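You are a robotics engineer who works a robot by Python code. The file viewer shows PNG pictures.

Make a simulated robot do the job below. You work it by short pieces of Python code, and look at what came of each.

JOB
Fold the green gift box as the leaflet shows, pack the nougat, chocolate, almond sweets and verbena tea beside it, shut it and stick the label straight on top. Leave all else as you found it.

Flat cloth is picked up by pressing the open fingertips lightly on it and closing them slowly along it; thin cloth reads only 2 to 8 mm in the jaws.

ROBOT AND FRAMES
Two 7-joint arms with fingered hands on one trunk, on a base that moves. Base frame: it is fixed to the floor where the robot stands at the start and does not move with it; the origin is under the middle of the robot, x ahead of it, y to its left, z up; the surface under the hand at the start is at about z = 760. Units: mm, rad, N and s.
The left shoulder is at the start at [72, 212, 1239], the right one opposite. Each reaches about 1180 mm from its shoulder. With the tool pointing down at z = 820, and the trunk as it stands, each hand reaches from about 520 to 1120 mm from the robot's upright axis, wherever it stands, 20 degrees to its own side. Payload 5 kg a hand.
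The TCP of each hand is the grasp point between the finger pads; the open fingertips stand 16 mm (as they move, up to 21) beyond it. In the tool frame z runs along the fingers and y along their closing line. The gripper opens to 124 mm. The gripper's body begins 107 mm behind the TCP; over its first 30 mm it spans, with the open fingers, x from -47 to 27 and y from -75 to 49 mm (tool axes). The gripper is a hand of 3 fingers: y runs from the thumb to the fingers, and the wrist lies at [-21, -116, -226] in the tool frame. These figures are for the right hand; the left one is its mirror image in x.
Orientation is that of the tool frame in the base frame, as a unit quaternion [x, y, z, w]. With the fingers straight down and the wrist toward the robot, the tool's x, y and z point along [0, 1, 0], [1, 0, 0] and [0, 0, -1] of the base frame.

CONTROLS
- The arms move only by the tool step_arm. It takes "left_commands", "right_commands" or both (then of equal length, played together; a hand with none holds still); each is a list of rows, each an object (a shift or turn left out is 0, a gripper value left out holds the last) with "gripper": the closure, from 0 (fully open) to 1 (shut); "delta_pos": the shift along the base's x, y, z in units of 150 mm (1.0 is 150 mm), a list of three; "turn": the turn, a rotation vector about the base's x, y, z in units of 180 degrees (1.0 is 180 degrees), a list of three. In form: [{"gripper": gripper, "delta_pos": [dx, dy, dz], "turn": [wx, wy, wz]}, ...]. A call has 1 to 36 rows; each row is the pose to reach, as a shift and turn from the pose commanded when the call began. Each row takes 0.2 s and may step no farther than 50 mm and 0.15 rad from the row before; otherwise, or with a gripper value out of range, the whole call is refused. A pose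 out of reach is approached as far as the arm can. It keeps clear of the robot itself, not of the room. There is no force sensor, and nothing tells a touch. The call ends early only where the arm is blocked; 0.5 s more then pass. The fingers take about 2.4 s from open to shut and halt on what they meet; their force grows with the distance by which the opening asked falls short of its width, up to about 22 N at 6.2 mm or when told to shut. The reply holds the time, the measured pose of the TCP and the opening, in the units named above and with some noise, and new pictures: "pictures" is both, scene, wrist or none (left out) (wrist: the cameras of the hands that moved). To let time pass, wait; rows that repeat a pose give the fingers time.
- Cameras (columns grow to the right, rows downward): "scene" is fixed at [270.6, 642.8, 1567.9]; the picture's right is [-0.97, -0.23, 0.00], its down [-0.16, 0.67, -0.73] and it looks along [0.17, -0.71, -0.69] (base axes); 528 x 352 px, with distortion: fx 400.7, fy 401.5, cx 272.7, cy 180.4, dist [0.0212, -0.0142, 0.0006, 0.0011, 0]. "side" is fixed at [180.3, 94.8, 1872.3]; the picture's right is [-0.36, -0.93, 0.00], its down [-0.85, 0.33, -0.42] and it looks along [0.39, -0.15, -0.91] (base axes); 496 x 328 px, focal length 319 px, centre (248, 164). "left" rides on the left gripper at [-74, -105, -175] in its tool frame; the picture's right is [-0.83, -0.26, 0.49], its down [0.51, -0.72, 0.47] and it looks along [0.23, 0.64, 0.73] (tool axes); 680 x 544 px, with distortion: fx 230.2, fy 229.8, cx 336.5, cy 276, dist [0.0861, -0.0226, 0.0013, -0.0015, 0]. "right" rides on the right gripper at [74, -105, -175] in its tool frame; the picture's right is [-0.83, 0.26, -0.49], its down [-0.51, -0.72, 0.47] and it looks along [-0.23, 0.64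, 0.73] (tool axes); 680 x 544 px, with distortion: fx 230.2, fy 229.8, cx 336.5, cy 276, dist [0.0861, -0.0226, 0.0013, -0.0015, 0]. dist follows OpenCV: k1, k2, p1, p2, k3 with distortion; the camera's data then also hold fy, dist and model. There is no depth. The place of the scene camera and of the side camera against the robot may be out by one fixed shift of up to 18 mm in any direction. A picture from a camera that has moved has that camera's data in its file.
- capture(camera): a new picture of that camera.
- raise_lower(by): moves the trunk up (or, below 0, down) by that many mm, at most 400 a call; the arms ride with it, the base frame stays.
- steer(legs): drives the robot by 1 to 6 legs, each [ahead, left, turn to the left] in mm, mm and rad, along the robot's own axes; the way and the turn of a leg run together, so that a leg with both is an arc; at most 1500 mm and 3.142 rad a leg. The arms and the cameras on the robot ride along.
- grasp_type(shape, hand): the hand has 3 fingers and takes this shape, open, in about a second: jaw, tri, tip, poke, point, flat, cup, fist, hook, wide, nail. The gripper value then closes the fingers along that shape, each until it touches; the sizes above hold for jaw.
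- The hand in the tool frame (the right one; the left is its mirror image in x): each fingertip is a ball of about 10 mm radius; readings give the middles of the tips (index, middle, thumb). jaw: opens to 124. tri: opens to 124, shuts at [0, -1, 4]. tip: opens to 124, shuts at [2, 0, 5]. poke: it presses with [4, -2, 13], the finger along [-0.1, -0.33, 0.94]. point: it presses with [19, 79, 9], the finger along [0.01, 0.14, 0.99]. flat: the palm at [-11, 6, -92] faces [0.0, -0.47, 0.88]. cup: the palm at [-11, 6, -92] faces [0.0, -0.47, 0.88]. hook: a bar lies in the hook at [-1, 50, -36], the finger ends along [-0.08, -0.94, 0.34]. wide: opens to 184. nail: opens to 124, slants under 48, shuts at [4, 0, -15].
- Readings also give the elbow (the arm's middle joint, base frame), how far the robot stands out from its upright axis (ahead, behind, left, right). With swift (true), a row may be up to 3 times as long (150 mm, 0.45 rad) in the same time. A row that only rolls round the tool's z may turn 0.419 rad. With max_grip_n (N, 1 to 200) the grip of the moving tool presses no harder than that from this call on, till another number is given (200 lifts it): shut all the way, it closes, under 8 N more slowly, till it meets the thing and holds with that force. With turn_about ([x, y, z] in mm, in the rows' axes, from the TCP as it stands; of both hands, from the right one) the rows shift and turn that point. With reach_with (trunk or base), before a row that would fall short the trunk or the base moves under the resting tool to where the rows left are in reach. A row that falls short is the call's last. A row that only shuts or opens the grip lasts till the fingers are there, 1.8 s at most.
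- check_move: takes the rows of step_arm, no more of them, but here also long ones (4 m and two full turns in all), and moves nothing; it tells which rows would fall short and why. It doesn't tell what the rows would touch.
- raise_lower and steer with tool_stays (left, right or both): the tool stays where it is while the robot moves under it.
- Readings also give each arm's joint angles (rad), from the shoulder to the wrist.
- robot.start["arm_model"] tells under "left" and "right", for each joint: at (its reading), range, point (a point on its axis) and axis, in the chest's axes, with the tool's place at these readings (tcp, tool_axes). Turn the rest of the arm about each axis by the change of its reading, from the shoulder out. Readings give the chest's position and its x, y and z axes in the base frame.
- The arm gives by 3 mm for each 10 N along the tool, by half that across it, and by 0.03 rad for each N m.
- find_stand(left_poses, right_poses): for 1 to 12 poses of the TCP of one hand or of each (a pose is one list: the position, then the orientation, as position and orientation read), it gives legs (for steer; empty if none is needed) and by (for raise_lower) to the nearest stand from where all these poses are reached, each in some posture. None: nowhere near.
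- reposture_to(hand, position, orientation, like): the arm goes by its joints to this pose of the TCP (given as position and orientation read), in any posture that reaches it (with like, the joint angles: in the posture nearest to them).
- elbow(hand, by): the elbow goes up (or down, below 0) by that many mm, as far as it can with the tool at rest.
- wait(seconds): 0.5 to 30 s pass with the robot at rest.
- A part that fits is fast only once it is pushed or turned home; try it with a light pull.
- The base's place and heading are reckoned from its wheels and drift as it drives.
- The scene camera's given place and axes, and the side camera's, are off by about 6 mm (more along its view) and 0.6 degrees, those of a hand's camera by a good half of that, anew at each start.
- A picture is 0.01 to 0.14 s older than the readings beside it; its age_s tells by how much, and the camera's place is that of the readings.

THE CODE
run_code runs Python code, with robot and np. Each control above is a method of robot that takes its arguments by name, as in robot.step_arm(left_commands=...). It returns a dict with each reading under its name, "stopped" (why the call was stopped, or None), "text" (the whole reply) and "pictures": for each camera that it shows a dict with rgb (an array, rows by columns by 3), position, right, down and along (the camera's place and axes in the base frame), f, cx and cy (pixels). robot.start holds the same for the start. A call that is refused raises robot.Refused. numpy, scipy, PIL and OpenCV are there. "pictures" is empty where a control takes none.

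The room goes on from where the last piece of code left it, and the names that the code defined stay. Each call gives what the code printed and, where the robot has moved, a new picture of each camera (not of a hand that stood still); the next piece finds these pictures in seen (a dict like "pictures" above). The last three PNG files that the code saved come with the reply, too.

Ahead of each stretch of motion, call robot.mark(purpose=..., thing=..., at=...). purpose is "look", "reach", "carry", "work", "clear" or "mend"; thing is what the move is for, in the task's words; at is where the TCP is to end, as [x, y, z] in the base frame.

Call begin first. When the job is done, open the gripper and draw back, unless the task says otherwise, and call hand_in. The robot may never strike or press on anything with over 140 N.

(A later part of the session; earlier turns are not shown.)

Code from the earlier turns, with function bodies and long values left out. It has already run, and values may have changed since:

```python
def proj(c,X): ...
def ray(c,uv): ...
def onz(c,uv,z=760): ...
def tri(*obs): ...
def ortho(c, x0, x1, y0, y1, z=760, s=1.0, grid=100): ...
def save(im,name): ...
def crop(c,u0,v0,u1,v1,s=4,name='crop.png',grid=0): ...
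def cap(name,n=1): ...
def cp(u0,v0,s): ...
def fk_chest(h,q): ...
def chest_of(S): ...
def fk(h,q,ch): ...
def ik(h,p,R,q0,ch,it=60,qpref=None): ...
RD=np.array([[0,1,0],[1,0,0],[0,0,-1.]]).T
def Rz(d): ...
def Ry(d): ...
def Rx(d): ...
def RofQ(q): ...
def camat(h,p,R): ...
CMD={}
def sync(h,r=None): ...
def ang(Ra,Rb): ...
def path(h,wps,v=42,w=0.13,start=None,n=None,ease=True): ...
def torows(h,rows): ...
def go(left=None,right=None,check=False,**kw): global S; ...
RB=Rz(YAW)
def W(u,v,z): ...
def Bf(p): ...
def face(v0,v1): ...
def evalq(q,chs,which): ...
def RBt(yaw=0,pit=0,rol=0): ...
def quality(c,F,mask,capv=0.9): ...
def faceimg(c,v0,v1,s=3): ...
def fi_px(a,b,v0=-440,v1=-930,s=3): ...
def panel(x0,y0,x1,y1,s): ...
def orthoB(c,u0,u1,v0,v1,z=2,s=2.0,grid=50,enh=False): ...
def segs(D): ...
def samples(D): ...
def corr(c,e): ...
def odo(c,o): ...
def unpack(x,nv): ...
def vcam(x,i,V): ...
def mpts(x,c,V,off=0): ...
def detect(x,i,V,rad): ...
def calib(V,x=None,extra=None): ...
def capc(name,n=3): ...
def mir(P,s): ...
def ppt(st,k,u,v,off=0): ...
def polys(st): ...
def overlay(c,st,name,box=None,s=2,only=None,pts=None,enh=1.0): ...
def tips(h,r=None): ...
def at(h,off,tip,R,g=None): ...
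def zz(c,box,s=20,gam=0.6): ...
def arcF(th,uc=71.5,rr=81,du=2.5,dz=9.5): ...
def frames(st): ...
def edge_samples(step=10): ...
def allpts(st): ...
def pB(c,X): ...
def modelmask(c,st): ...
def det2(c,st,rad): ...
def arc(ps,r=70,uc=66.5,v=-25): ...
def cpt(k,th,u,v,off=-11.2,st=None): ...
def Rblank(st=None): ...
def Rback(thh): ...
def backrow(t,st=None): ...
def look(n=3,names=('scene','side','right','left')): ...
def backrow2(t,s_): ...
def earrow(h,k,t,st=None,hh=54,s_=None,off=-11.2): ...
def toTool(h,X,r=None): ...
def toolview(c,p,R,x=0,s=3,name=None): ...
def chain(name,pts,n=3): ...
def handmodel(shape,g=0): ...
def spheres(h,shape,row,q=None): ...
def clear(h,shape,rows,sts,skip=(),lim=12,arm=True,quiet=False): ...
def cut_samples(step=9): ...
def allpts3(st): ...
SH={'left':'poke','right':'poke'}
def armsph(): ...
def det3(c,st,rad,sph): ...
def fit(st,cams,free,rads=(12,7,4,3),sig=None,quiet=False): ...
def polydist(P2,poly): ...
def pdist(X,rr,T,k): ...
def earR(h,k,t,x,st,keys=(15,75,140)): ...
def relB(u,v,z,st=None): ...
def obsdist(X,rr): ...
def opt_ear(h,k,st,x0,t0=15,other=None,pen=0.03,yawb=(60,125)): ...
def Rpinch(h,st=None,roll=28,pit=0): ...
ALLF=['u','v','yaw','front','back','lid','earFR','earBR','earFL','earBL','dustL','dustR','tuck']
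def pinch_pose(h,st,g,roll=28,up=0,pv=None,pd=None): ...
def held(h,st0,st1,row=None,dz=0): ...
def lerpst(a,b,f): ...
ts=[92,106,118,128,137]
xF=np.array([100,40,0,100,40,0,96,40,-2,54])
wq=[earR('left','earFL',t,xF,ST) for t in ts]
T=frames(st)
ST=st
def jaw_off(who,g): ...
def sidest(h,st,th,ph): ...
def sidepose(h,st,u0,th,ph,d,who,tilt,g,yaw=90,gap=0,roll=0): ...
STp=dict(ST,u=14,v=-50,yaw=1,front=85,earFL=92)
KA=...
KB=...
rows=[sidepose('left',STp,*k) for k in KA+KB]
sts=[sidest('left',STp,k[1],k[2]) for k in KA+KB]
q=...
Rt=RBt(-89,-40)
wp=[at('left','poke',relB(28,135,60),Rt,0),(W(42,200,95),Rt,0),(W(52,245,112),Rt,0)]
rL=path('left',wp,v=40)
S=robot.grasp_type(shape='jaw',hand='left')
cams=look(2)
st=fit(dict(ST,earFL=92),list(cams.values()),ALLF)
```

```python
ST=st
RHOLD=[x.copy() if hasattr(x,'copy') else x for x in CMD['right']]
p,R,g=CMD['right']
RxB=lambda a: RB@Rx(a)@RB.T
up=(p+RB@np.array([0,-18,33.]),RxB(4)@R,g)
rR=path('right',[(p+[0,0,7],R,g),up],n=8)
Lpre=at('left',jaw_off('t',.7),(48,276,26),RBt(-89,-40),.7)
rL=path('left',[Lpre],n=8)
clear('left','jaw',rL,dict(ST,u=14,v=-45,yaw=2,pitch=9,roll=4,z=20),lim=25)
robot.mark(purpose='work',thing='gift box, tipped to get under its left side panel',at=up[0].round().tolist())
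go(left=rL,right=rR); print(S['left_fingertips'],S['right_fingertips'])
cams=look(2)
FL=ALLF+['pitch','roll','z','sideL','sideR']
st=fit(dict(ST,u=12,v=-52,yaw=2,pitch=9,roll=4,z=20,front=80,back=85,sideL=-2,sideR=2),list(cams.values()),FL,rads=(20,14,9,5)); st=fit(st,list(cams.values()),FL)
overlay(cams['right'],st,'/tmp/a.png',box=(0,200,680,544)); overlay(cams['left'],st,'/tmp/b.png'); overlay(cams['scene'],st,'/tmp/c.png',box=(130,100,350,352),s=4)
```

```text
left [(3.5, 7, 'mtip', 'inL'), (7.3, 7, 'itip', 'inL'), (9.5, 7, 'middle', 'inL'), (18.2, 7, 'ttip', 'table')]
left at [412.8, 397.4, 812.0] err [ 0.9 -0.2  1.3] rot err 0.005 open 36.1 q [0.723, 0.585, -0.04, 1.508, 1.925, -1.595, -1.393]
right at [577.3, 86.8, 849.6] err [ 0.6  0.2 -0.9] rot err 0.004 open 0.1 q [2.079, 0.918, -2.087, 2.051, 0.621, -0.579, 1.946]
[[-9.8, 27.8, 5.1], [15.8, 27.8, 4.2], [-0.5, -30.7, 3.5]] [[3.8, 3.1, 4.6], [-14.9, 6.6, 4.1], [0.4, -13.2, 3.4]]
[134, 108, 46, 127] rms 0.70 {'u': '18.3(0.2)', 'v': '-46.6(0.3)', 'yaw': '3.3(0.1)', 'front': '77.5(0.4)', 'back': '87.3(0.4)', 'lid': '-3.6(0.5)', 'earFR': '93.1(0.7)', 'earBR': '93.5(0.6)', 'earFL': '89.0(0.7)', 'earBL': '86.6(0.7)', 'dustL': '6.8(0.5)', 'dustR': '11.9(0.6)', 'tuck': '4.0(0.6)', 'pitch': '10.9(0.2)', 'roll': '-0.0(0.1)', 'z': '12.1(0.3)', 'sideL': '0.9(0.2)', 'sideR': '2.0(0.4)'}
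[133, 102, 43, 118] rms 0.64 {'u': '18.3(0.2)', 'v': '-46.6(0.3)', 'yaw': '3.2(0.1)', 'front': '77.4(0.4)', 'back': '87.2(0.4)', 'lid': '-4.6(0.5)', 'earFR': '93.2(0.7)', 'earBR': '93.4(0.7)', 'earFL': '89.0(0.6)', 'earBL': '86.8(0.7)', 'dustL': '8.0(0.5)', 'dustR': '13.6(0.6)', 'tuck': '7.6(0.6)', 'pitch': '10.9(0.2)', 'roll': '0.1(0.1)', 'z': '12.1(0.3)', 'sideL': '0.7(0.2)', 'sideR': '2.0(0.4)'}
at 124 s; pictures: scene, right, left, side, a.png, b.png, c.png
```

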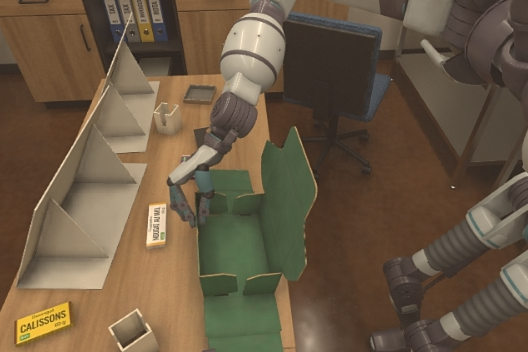

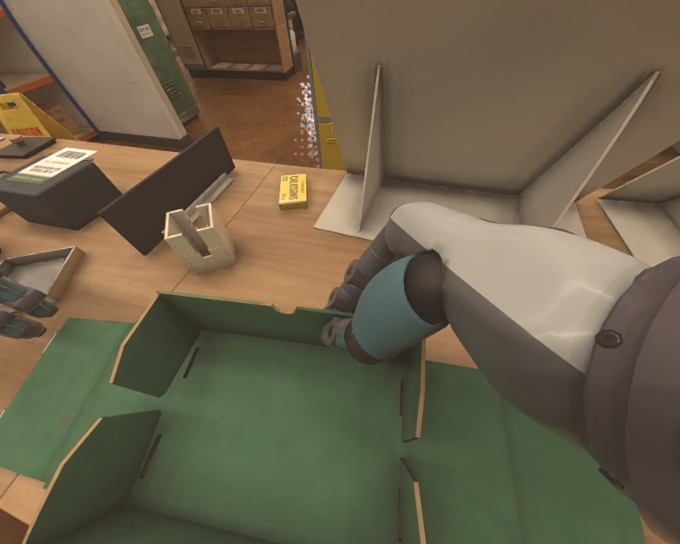

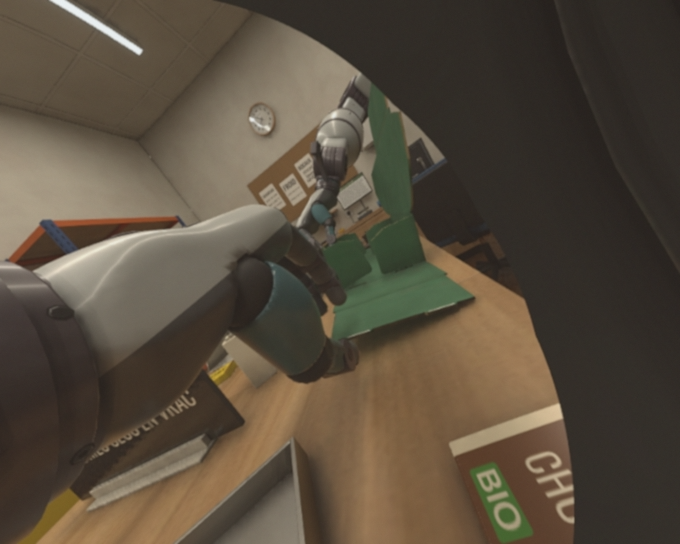

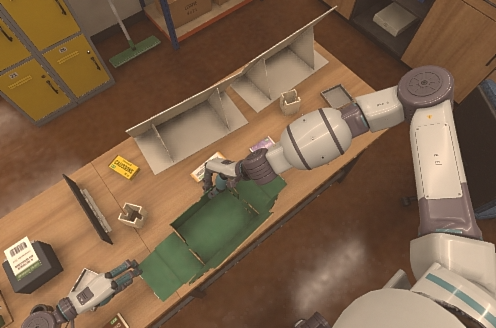

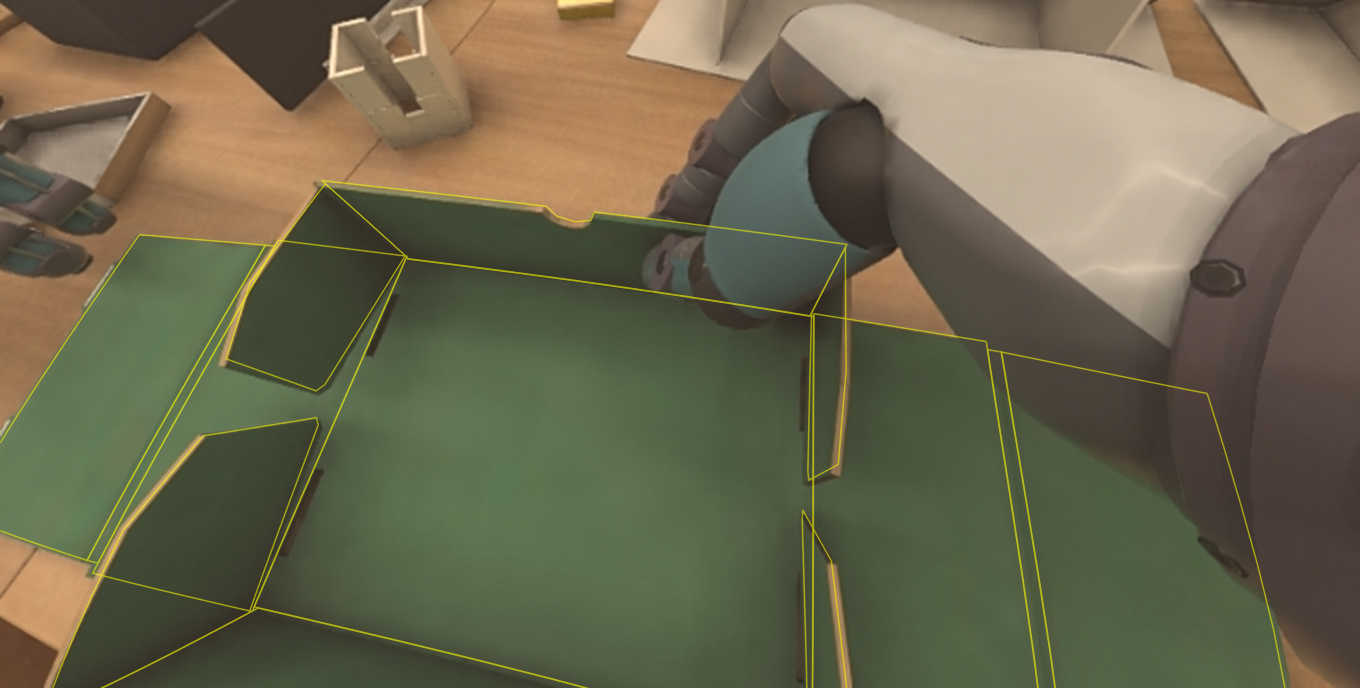

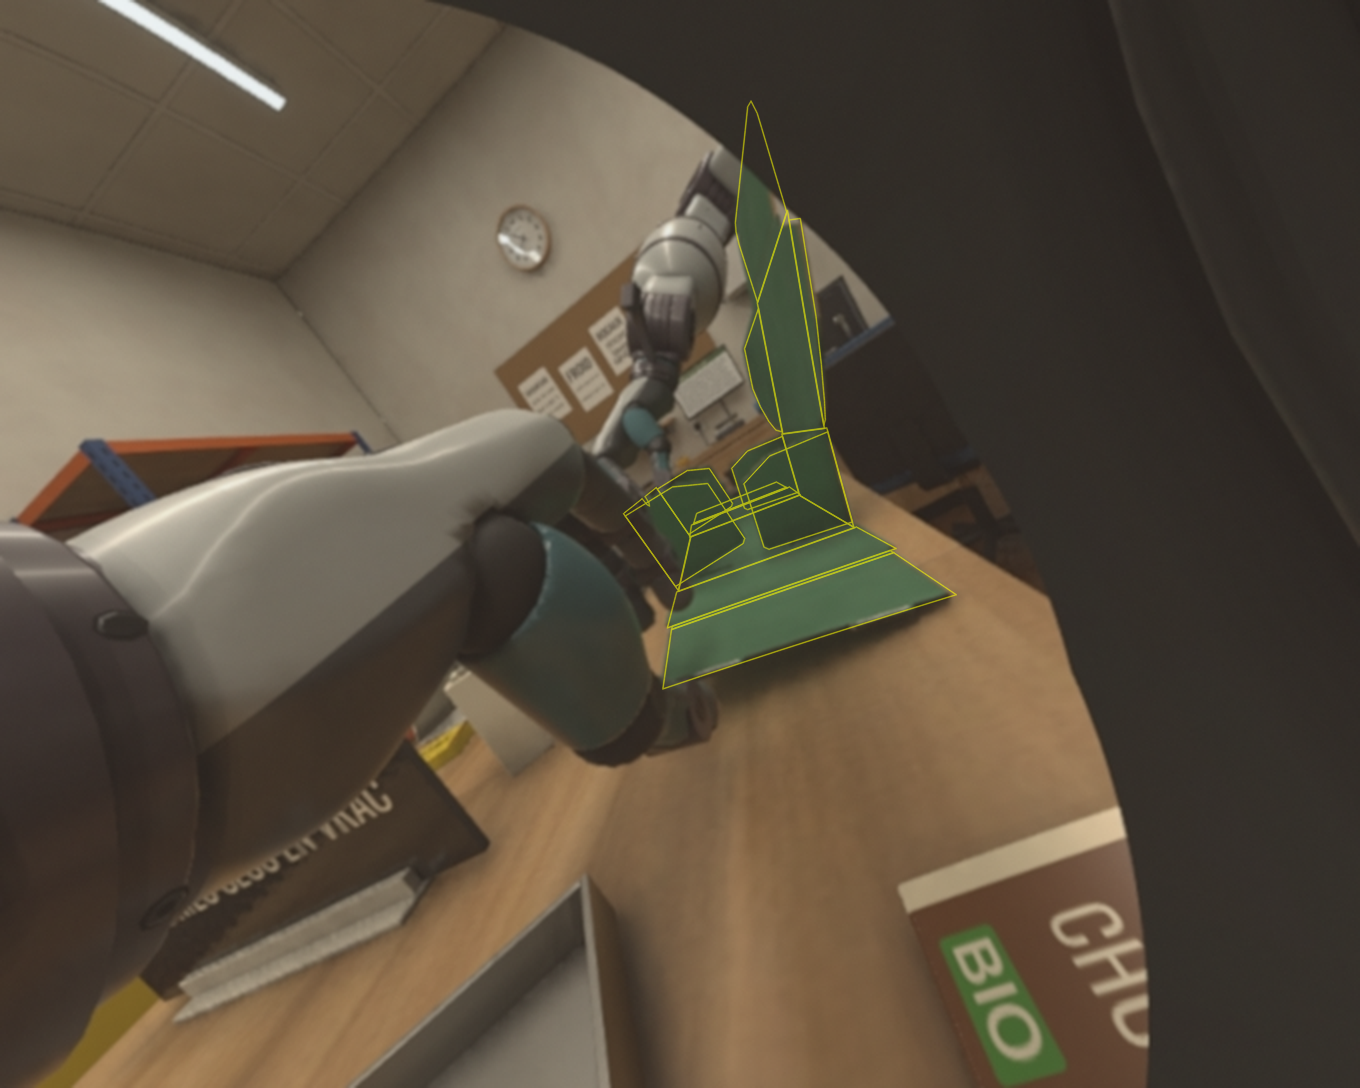

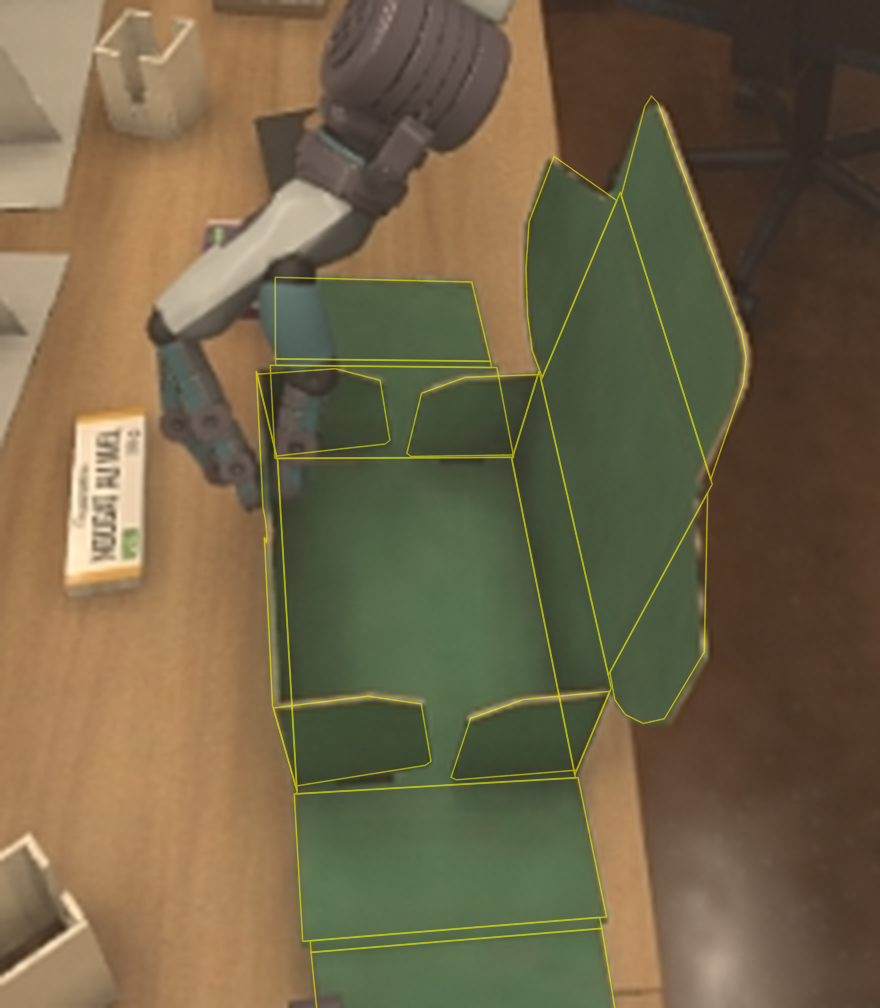

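```python
def jaw_off(who,g):
    return (0,-72+60*g,2+2*g) if who=='t' else (-3.5,71.5-62*g,4.7)
STl=st
# predicted after 17 mm more
dp=np.degrees(17/153/np.cos(np.radians(14)))
ST4=dict(STl,pitch=STl['pitch']+dp,z=STl['z']+8.5,front=STl['front']-dp*0.7,u=STl['u']+3)
E=ppt(ST4,'inL',54,205+76); print(E,ppt(ST4,'inL',54,288.5))
Rt=RBt(-90+STl['yaw'],-40)
p,R,g=CMD['right']
rR=path('right',[(p+RB@np.array([-3,0,17.]),R,g)],n=3); rR+= [rR[-1]]*2
rL=path('left',[at('left',jaw_off('t',.66),(E[0],E[1]+26,18),Rt,.66),at('left',jaw_off('t',.66),(E[0],E[1]+10,16),Rt,.66),at('left',jaw_off('t',.66),(E[0],E[1],17),Rt,.66)],n=5)
clear('left','jaw',rL,[STl,ST4,ST4,ST4,ST4],lim=14)
print(tips('left'))
```

```text
[ 56.1 236.8  40.3] [ 55.6 244.3  40.4]
left [(-0.9, 4, 'thumb', 'inL'), (-0.7, 2, 'mtip', 'inL'), (5.4, 3, 'middle', 'inL'), (5.6, 3, 'ttip', 'table'), (6.4, 2, 'itip', 'inL'), (9.7, 4, 'ttip', 'inL'), (13.8, 3, 'thumb', 'table')]
[[ 39.7 233.1  65.8]
 [ 65.3 234.2  66.5]
 [ 48.2 279.3  29.7]]
at 124 s; pictures: none, as the robot has not moved
```

```python
dp=np.degrees(12/153/np.cos(np.radians(13)))
ST4=dict(STl,pitch=STl['pitch']+dp,z=STl['z']+6,front=STl['front']-dp*0.7,u=STl['u']+2)
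E=ppt(ST4,'inL',54,205+76); print(E)
rR=path('right',[(p+RB@np.array([-2,0,12.]),R,g)],n=3); rR+= [rR[-1]]*2
G=.6
rL=path('left',[at('left',jaw_off('t',G),(E[0],E[1]+26,19),Rt,G),at('left',jaw_off('t',G),(E[0],E[1]+10,16),Rt,G),at('left',jaw_off('t',G),(E[0],E[1],16),Rt,G)],n=5)
b=clear('left','jaw',rL,[STl,ST4,ST4,ST4,ST4],lim=14)
robot.mark(purpose='reach',thing='left side panel of the gift box',at=rL[-1][0].round().tolist())
go(left=rL,right=rR); print(tips('left'))
cams=look(2)
FL=ALLF+['pitch','roll','z','sideL','sideR','inL']
st=fit(ST4,list(cams.values()),FL)
overlay(cams['right'],st,'/tmp/a.png',box=(0,200,340,544),s=3); overlay(cams['left'],st,'/tmp/b.png',box=(240,180,540,440),s=4)
T=frames(st); print((tips('left')-T['inL'][1])@T['inL'][0])
```

```text
[ 55.7 236.9  36.1]
left [(-3.6, 4, 'thumb', 'inL'), (5.4, 4, 'ttip', 'table'), (6.8, 4, 'ttip', 'inL'), (8.5, 3, 'mtip', 'inL'), (13.9, 4, 'thumb', 'table')]
left at [436.3, 355.9, 801.2] err [ 0.2 -0.4 -0.4] rot err 0.009 open 47.9 q [0.716, 0.532, -0.072, 1.548, 1.866, -1.515, -1.361]
right at [576.1, 86.3, 862.5] err [1.3 0.4 0. ] rot err 0.006 open 0.1 q [2.098, 0.925, -2.086, 2.066, 0.648, -0.588, 1.934]
[[ 50.3 181.4  60. ]
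 [ 74.8 181.9  60.7]
 [ 56.1 235.6  16.2]]
[140, 86, 42, 115] rms 0.56 {'u': '18.6(0.3)', 'v': '-44.1(0.3)', 'yaw': '3.7(0.1)', 'front': '73.6(0.4)', 'back': '87.2(0.4)', 'lid': '-2.8(0.5)', 'earFR': '94.3(0.7)', 'earBR': '94.7(0.4)', 'earFL': '89.8(0.6)', 'earBL': '87.1(0.6)', 'dustL': '5.4(0.5)', 'dustR': '10.9(0.6)', 'tuck': '0.1(0.6)', 'pitch': '15.8(0.2)', 'roll': '-0.0(0.1)', 'z': '19.6(0.3)', 'sideL': '-0.0(0.5)', 'sideR': '1.7(0.3)', 'inL': '1.5(1.0)'}
[[ 55.3 223.6  24.6]
 [ 79.  222.3  18.7]
 [ 52.2 276.1 -21.5]]
at 125 s; pictures: scene, right, left, side, a.png, b.png
```

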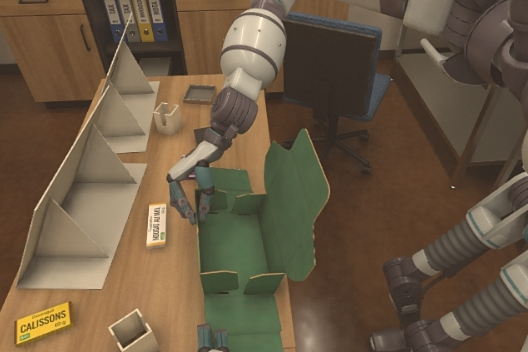

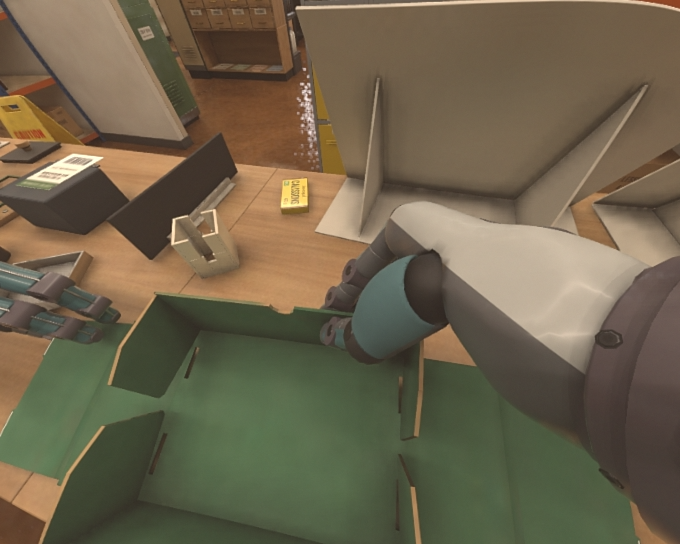

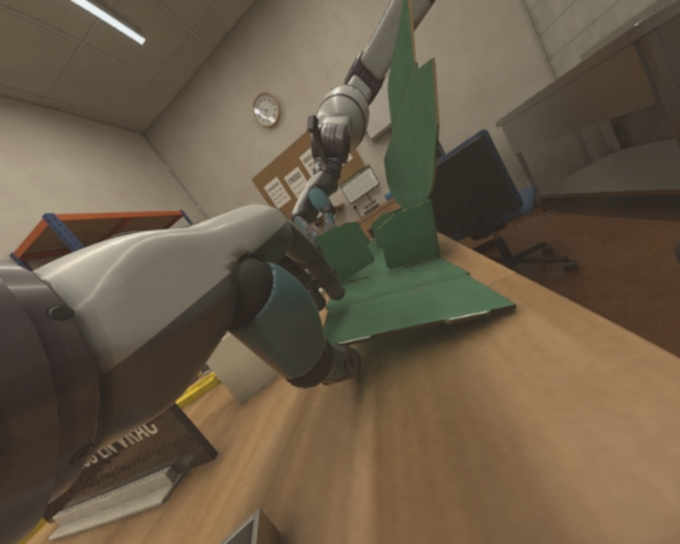

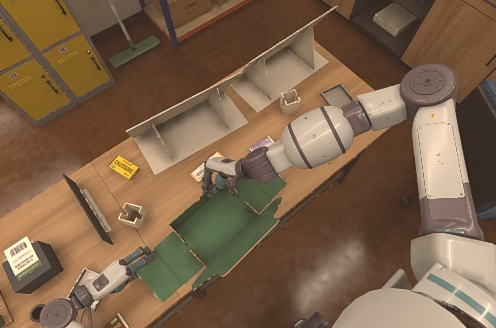

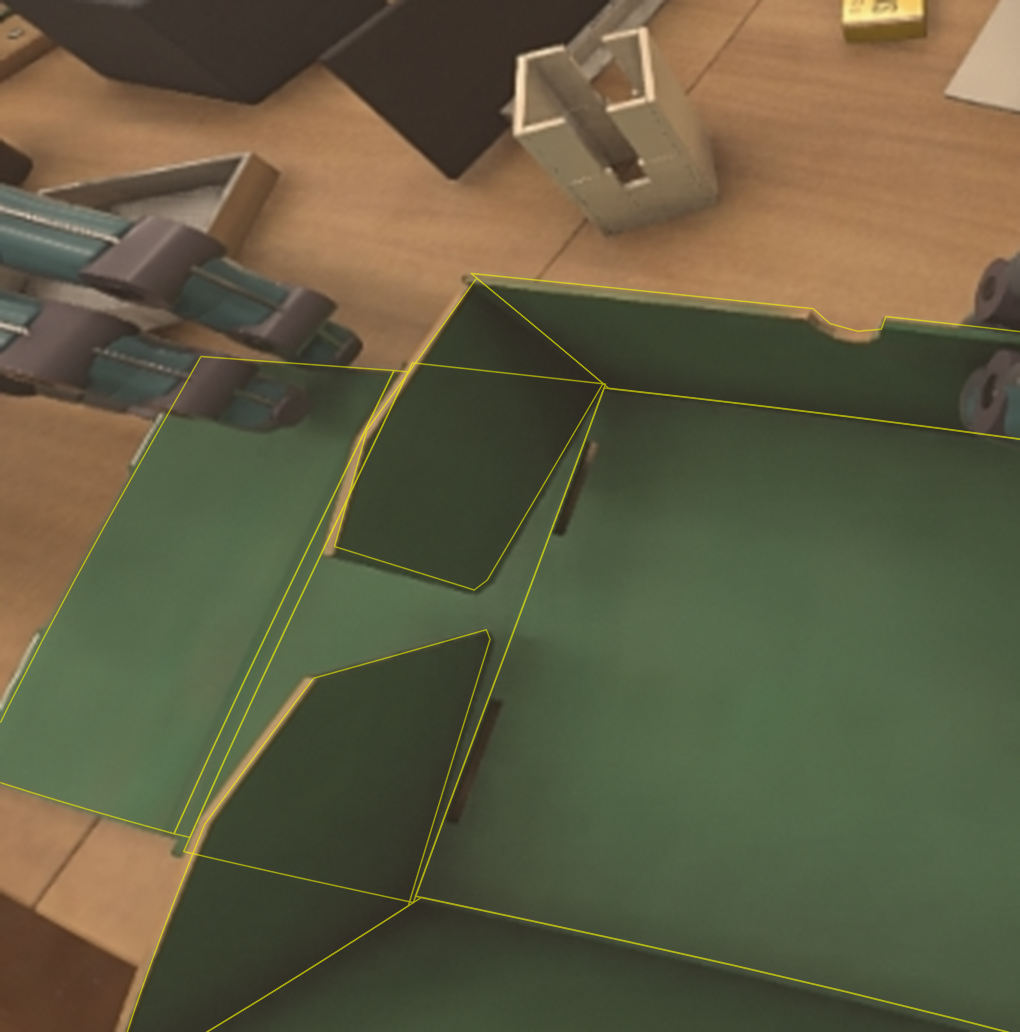

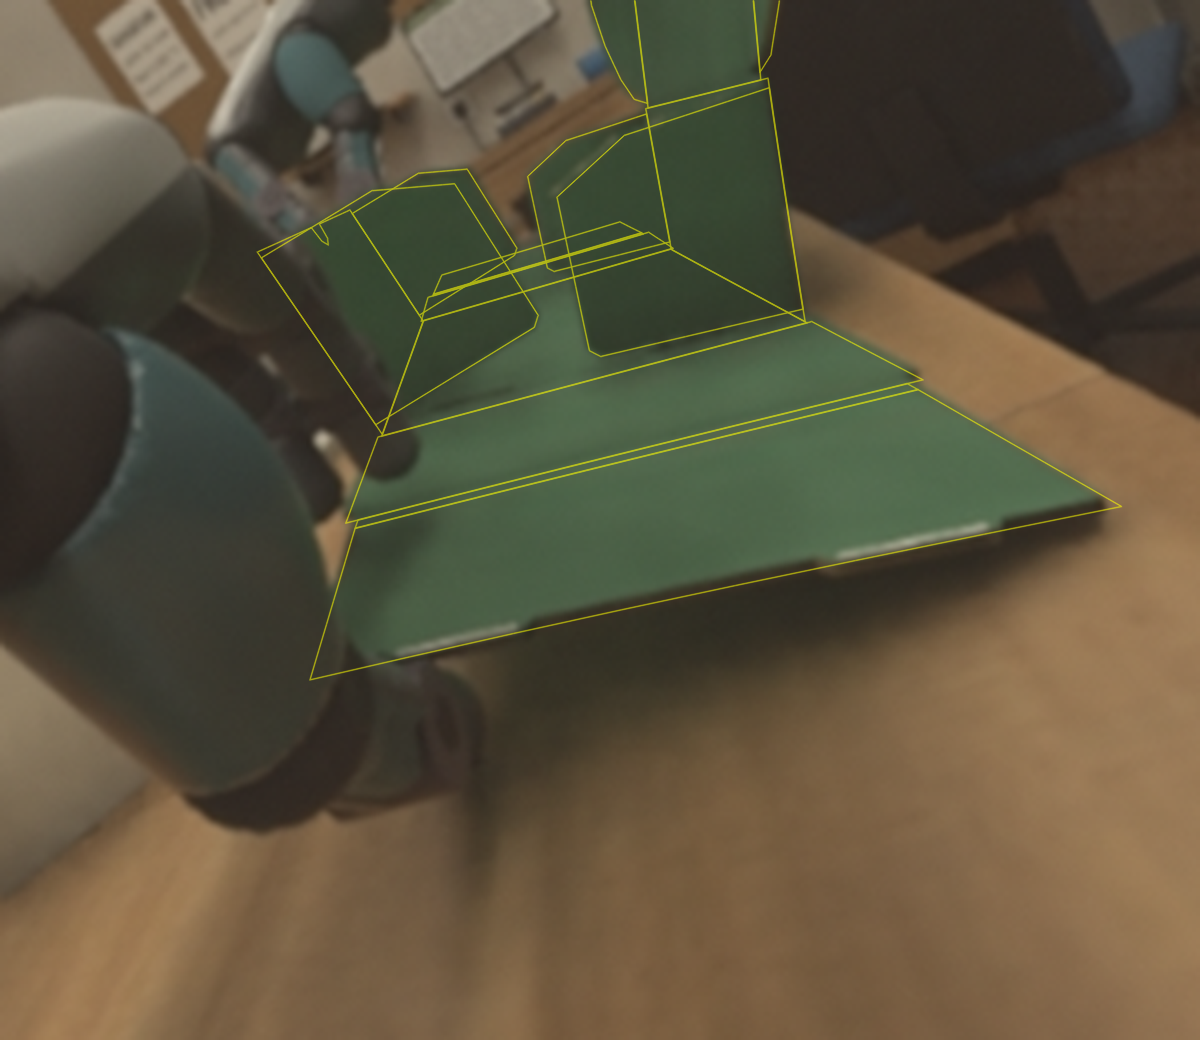

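```python
STq=dict(ST,u=17,v=-46,yaw=3.6,front=82,earFL=89.5,pitch=0,roll=0,z=0)
KA=[(53,16,15,63,'t',40,.6),(52,30,22,59,'t',40,.58),(50,46,26,55,'t',40,.55)]
wp=[sidepose('left',STq,*k) for k in KA]
dn=(RHOLD[0]+RB@np.array([0,-18,0.]),RHOLD[1],1)
rL=path('left',wp[:1],n=4)+path('left',wp[1:],start=wp[0],v=22)
rR=path('right',[dn],n=4); rR+=[rR[-1]]*(len(rL)-4)
print([Bf(r[0]).round().tolist() for r in rL],Bf(CMD['left'][0]))
robot.mark(purpose='work',thing='left side wall of the gift box',at=rL[-1][0].round().tolist())
go(left=rL,right=rR); print(tips('left'))
cams=look(2)
FL=ALLF+['sideL','inL','topL']
st=fit(sidest('left',STq,46,26),list(cams.values()),FL,rads=(16,12,7,4)); st=fit(st,list(cams.values()),FL+['pitch','roll','z'])
overlay(cams['right'],st,'/tmp/a.png',box=(0,150,460,544),s=2); overlay(cams['left'],st,'/tmp/b.png',box=(200,100,600,500),s=3)
T=frames(st); print((tips('left')-T['inL'][1])@T['inL'][0])
```

```text
[[57.0, 208.0, 48.0], [56.0, 202.0, 58.0], [55.0, 196.0, 68.0], [55.0, 193.0, 73.0], [55.0, 186.0, 85.0], [55.0, 175.0, 103.0], [56.0, 161.0, 118.0], [56.0, 145.0, 132.0], [56.0, 136.0, 139.0]] [ 57.1 211.4  41.6]
left at [460.8, 283.8, 899.2] err [ 0.4 -0.8  0.5] rot err 0.008 open 54.7 q [0.78, 0.51, -0.113, 1.772, 1.815, -1.424, -1.094]
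right at [577.8, 85.0, 820.1] err [ 1.1 -1.6  2.6] rot err 0.009 open 0.1 q [2.051, 0.883, -2.094, 2.037, 0.567, -0.637, 1.963]
[[ 48.7 102.7 158.7]
 [ 74.1 104.2 158.7]
 [ 53.8 161.8 111.4]]
[61, 49, 28, 68] rms 0.64 {'u': '9.2(0.3)', 'v': '-48.3(0.5)', 'yaw': '4.6(0.1)', 'front': '83.7(0.4)', 'back': '87.7(0.5)', 'lid': '-3.7(0.7)', 'earFR': '95.5(0.8)', 'earBR': '96.0(0.7)', 'earFL': '88.9(0.8)', 'earBL': '84.4(1.0)', 'dustL': '7.0(0.5)', 'dustR': '10.4(0.7)', 'tuck': '0.1(0.8)', 'sideL': '55.8(1.0)', 'inL': '0.3(7.1)', 'topL': '4.3(6.8)'}
[61, 51, 22, 64] rms 0.58 {'u': '8.7(0.5)', 'v': '-46.8(0.5)', 'yaw': '4.8(0.1)', 'front': '83.3(0.5)', 'back': '87.6(0.5)', 'lid': '-4.3(0.8)', 'earFR': '93.6(0.9)', 'earBR': '94.5(0.8)', 'earFL': '89.9(0.9)', 'earBL': '86.2(1.0)', 'dustL': '8.1(0.6)', 'dustR': '9.9(0.7)', 'tuck': '-0.1(0.8)', 'sideL': '58.1(1.7)', 'inL': '-2.1(7.0)', 'topL': '4.2(7.2)', 'pitch': '-0.6(0.3)', 'roll': '-0.5(0.1)', 'z': '-0.3(0.4)'}
[[ 50.6 270.5  61.1]
 [ 76.  270.5  61.7]
 [ 61.  259.3 -13.3]]
at 128 s; pictures: scene, right, left, side, a.png, b.png
```

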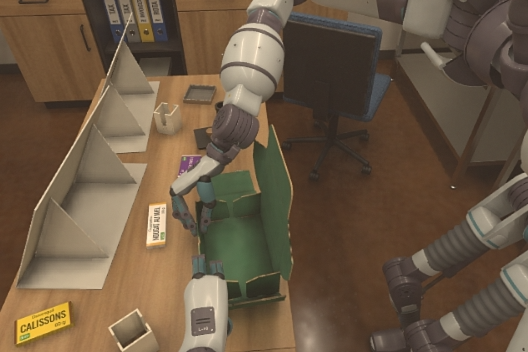

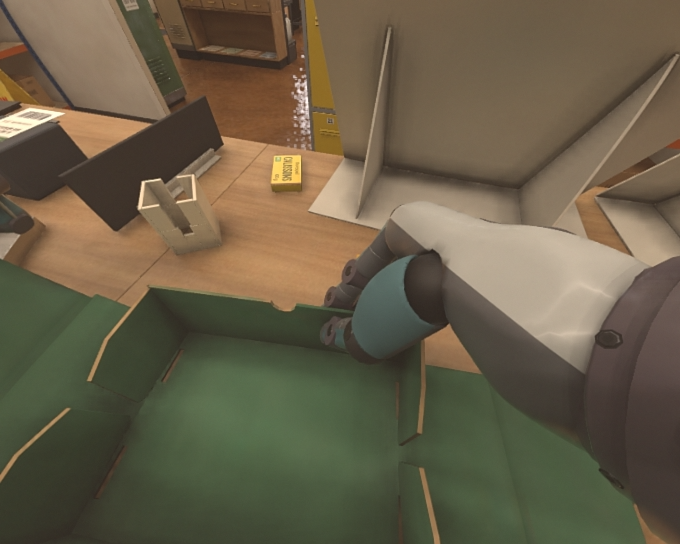

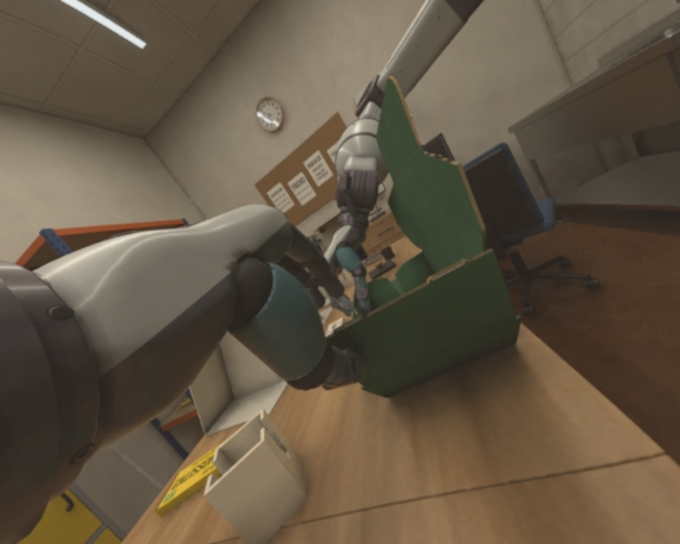

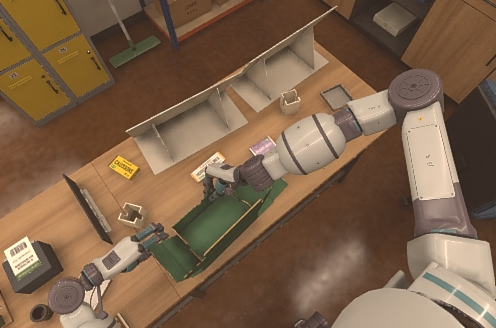

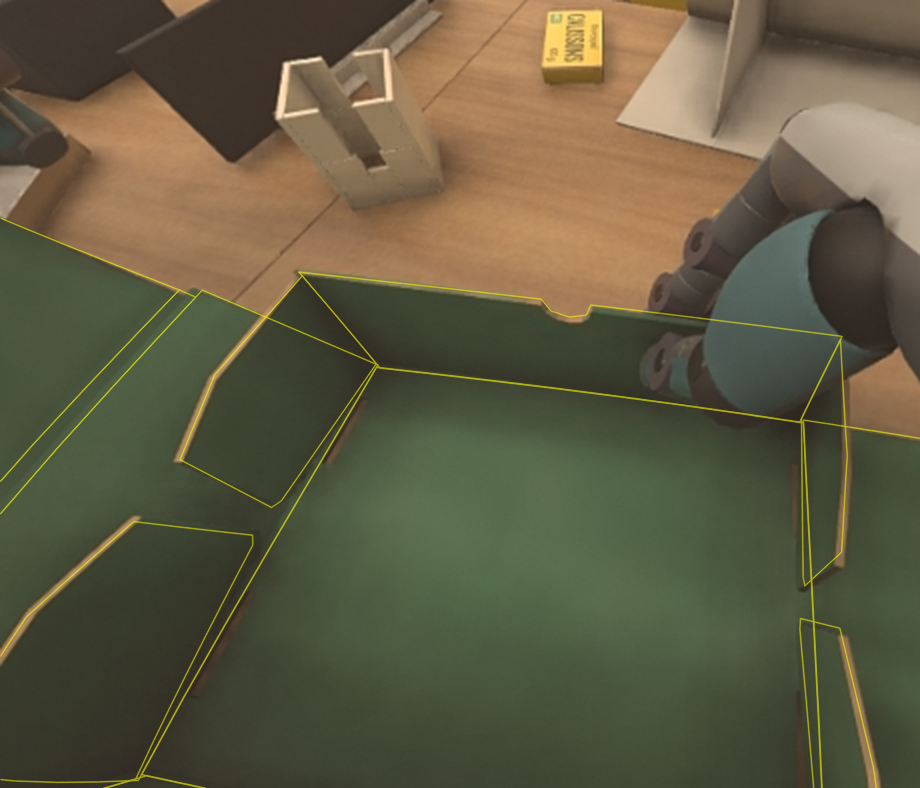

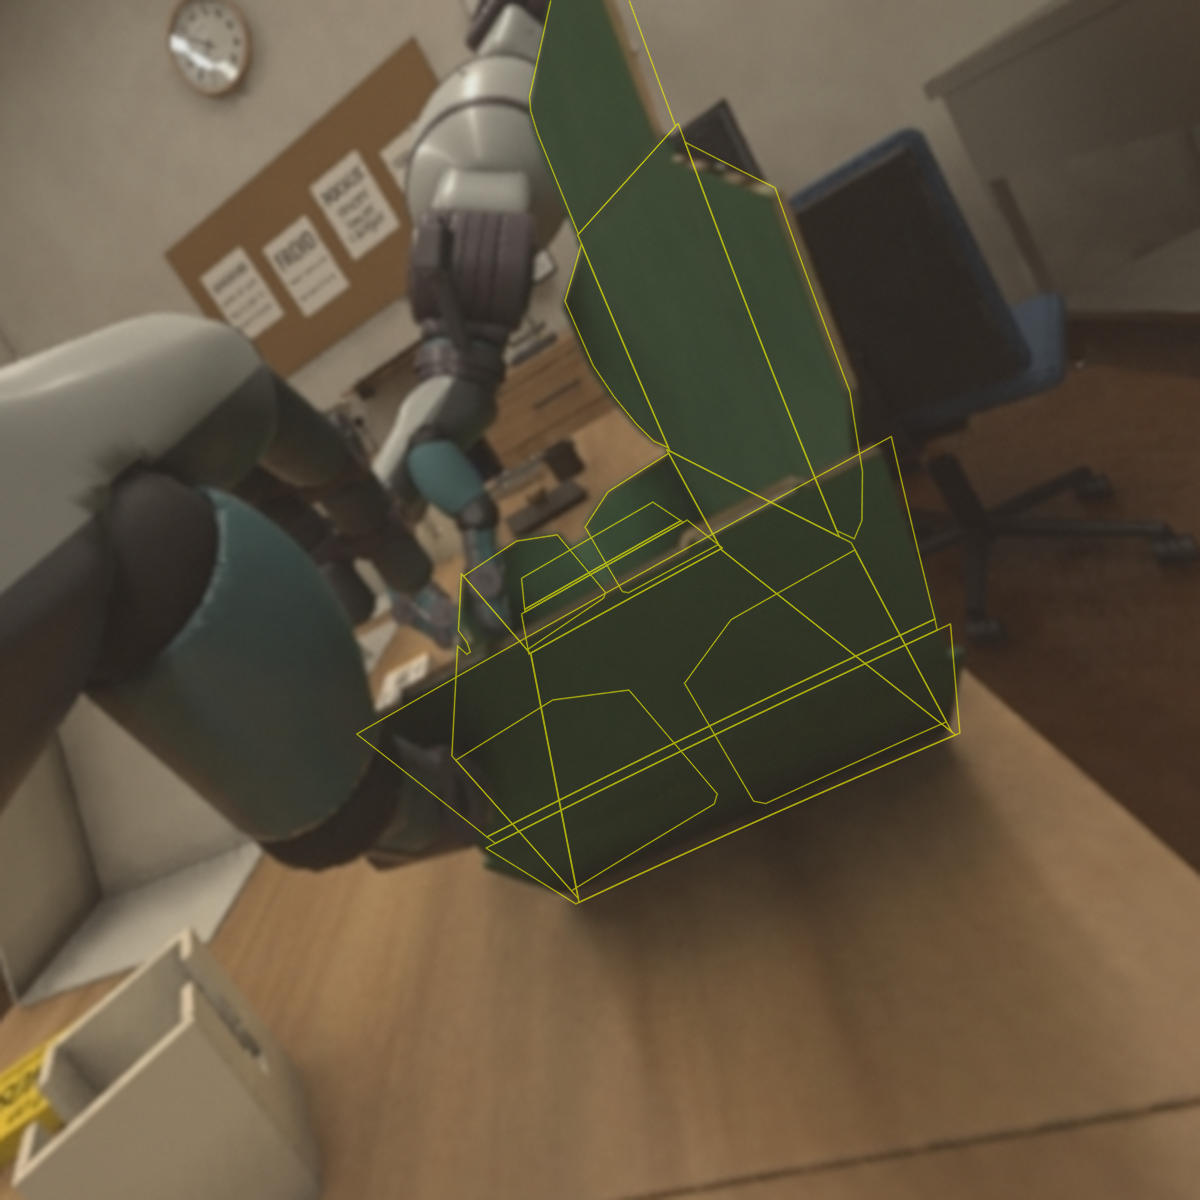

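```python
ST=dict(st,pitch=0,roll=0,z=0,u=9,v=-47.5,yaw=4.7,sideL=55,topL=4,inL=4)
KA=[(55,68,8,53,'t',40,.55),(48,80,10,52,'t',40,.55),(41,90,14,51,'t',40,.55),(36,90,30,48,'t',40,.55),(32,90,46,46,'t',40,.55)]
wp=[sidepose('left',ST,*k) for k in KA]
b=clear('left','jaw',wp,[sidest('left',ST,k[1],k[2]) for k in KA],lim=20)
rL=path('left',wp,v=20)
p,R,g=CMD['right']
rR=path('right',[(p+RB@np.array([-5,0,-1.]),R,g)],n=3); rR+=[rR[-1]]*(len(rL)-3)
robot.mark(purpose='work',thing='left side wall of the gift box',at=rL[-1][0].round().tolist())
go(left=rL,right=rR); print(tips('left'))
cams=look(2)
st=fit(sidest('left',dict(ST,front=88),90,46),list(cams.values()),FL,rads=(16,12,7,4)); st=fit(st,list(cams.values()),FL+['pitch','roll','z'])
overlay(cams['right'],st,'/tmp/a.png',box=(0,150,460,544),s=2); overlay(cams['left'],st,'/tmp/b.png',box=(200,100,600,500),s=3)
T=frames(st); print((tips('left')-T['inL'][1])@T['inL'][0])
```

```text
left [(-1.4, 0, 'ttip', 'inL'), (5.4, 0, 'thumb', 'inL')]
left at [479.4, 171.5, 915.0] err [-0.6  1.2  1. ] rot err 0.005 open 55.5 q [0.787, 0.415, -0.237, 1.908, 1.656, -1.29, -0.942]
right at [573.1, 86.6, 822.2] err [1.1 1.7 5.7] rot err 0.006 open 0.1 q [2.046, 0.888, -2.089, 2.046, 0.557, -0.644, 1.967]
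[[ 28.9  -9.4 174.5]
 [ 54.2  -7.2 174.6]
 [ 32.2  51.1 127.7]]
[63, 51, 12, 84] rms 0.67 {'u': '8.0(0.2)', 'v': '-49.6(0.2)', 'yaw': '5.5(0.1)', 'front': '86.5(0.5)', 'back': '87.3(0.5)', 'lid': '-3.0(0.8)', 'earFR': '95.3(0.7)', 'earBR': '95.8(0.6)', 'earFL': '89.9(10.0)', 'earBL': '80.3(1.7)', 'dustL': '5.7(0.4)', 'dustR': '10.8(0.7)', 'tuck': '0.1(0.7)', 'sideL': '88.9(0.3)', 'inL': '23.2(6.1)', 'topL': '21.6(6.0)'}
[67, 50, 12, 81] rms 0.60 {'u': '8.2(0.3)', 'v': '-50.7(0.5)', 'yaw': '5.5(0.1)', 'front': '85.6(0.5)', 'back': '86.6(0.6)', 'lid': '-1.9(0.9)', 'earFR': '95.6(0.7)', 'earBR': '95.8(0.7)', 'earFL': '89.9(10.0)', 'earBL': '82.6(1.6)', 'dustL': '6.0(0.5)', 'dustR': '11.7(0.7)', 'tuck': '1.4(0.8)', 'sideL': '88.1(0.5)', 'inL': '23.1(5.6)', 'topL': '14.5(5.5)', 'pitch': '0.2(0.3)', 'roll': '-0.4(0.1)', 'z': '-2.2(0.6)'}
[[ 25.  328.   16.6]
 [ 50.4 328.2  16.8]
 [ 34.  255.2  -5.3]]
at 130 s; pictures: scene, right, left, side, a.png, b.png
```

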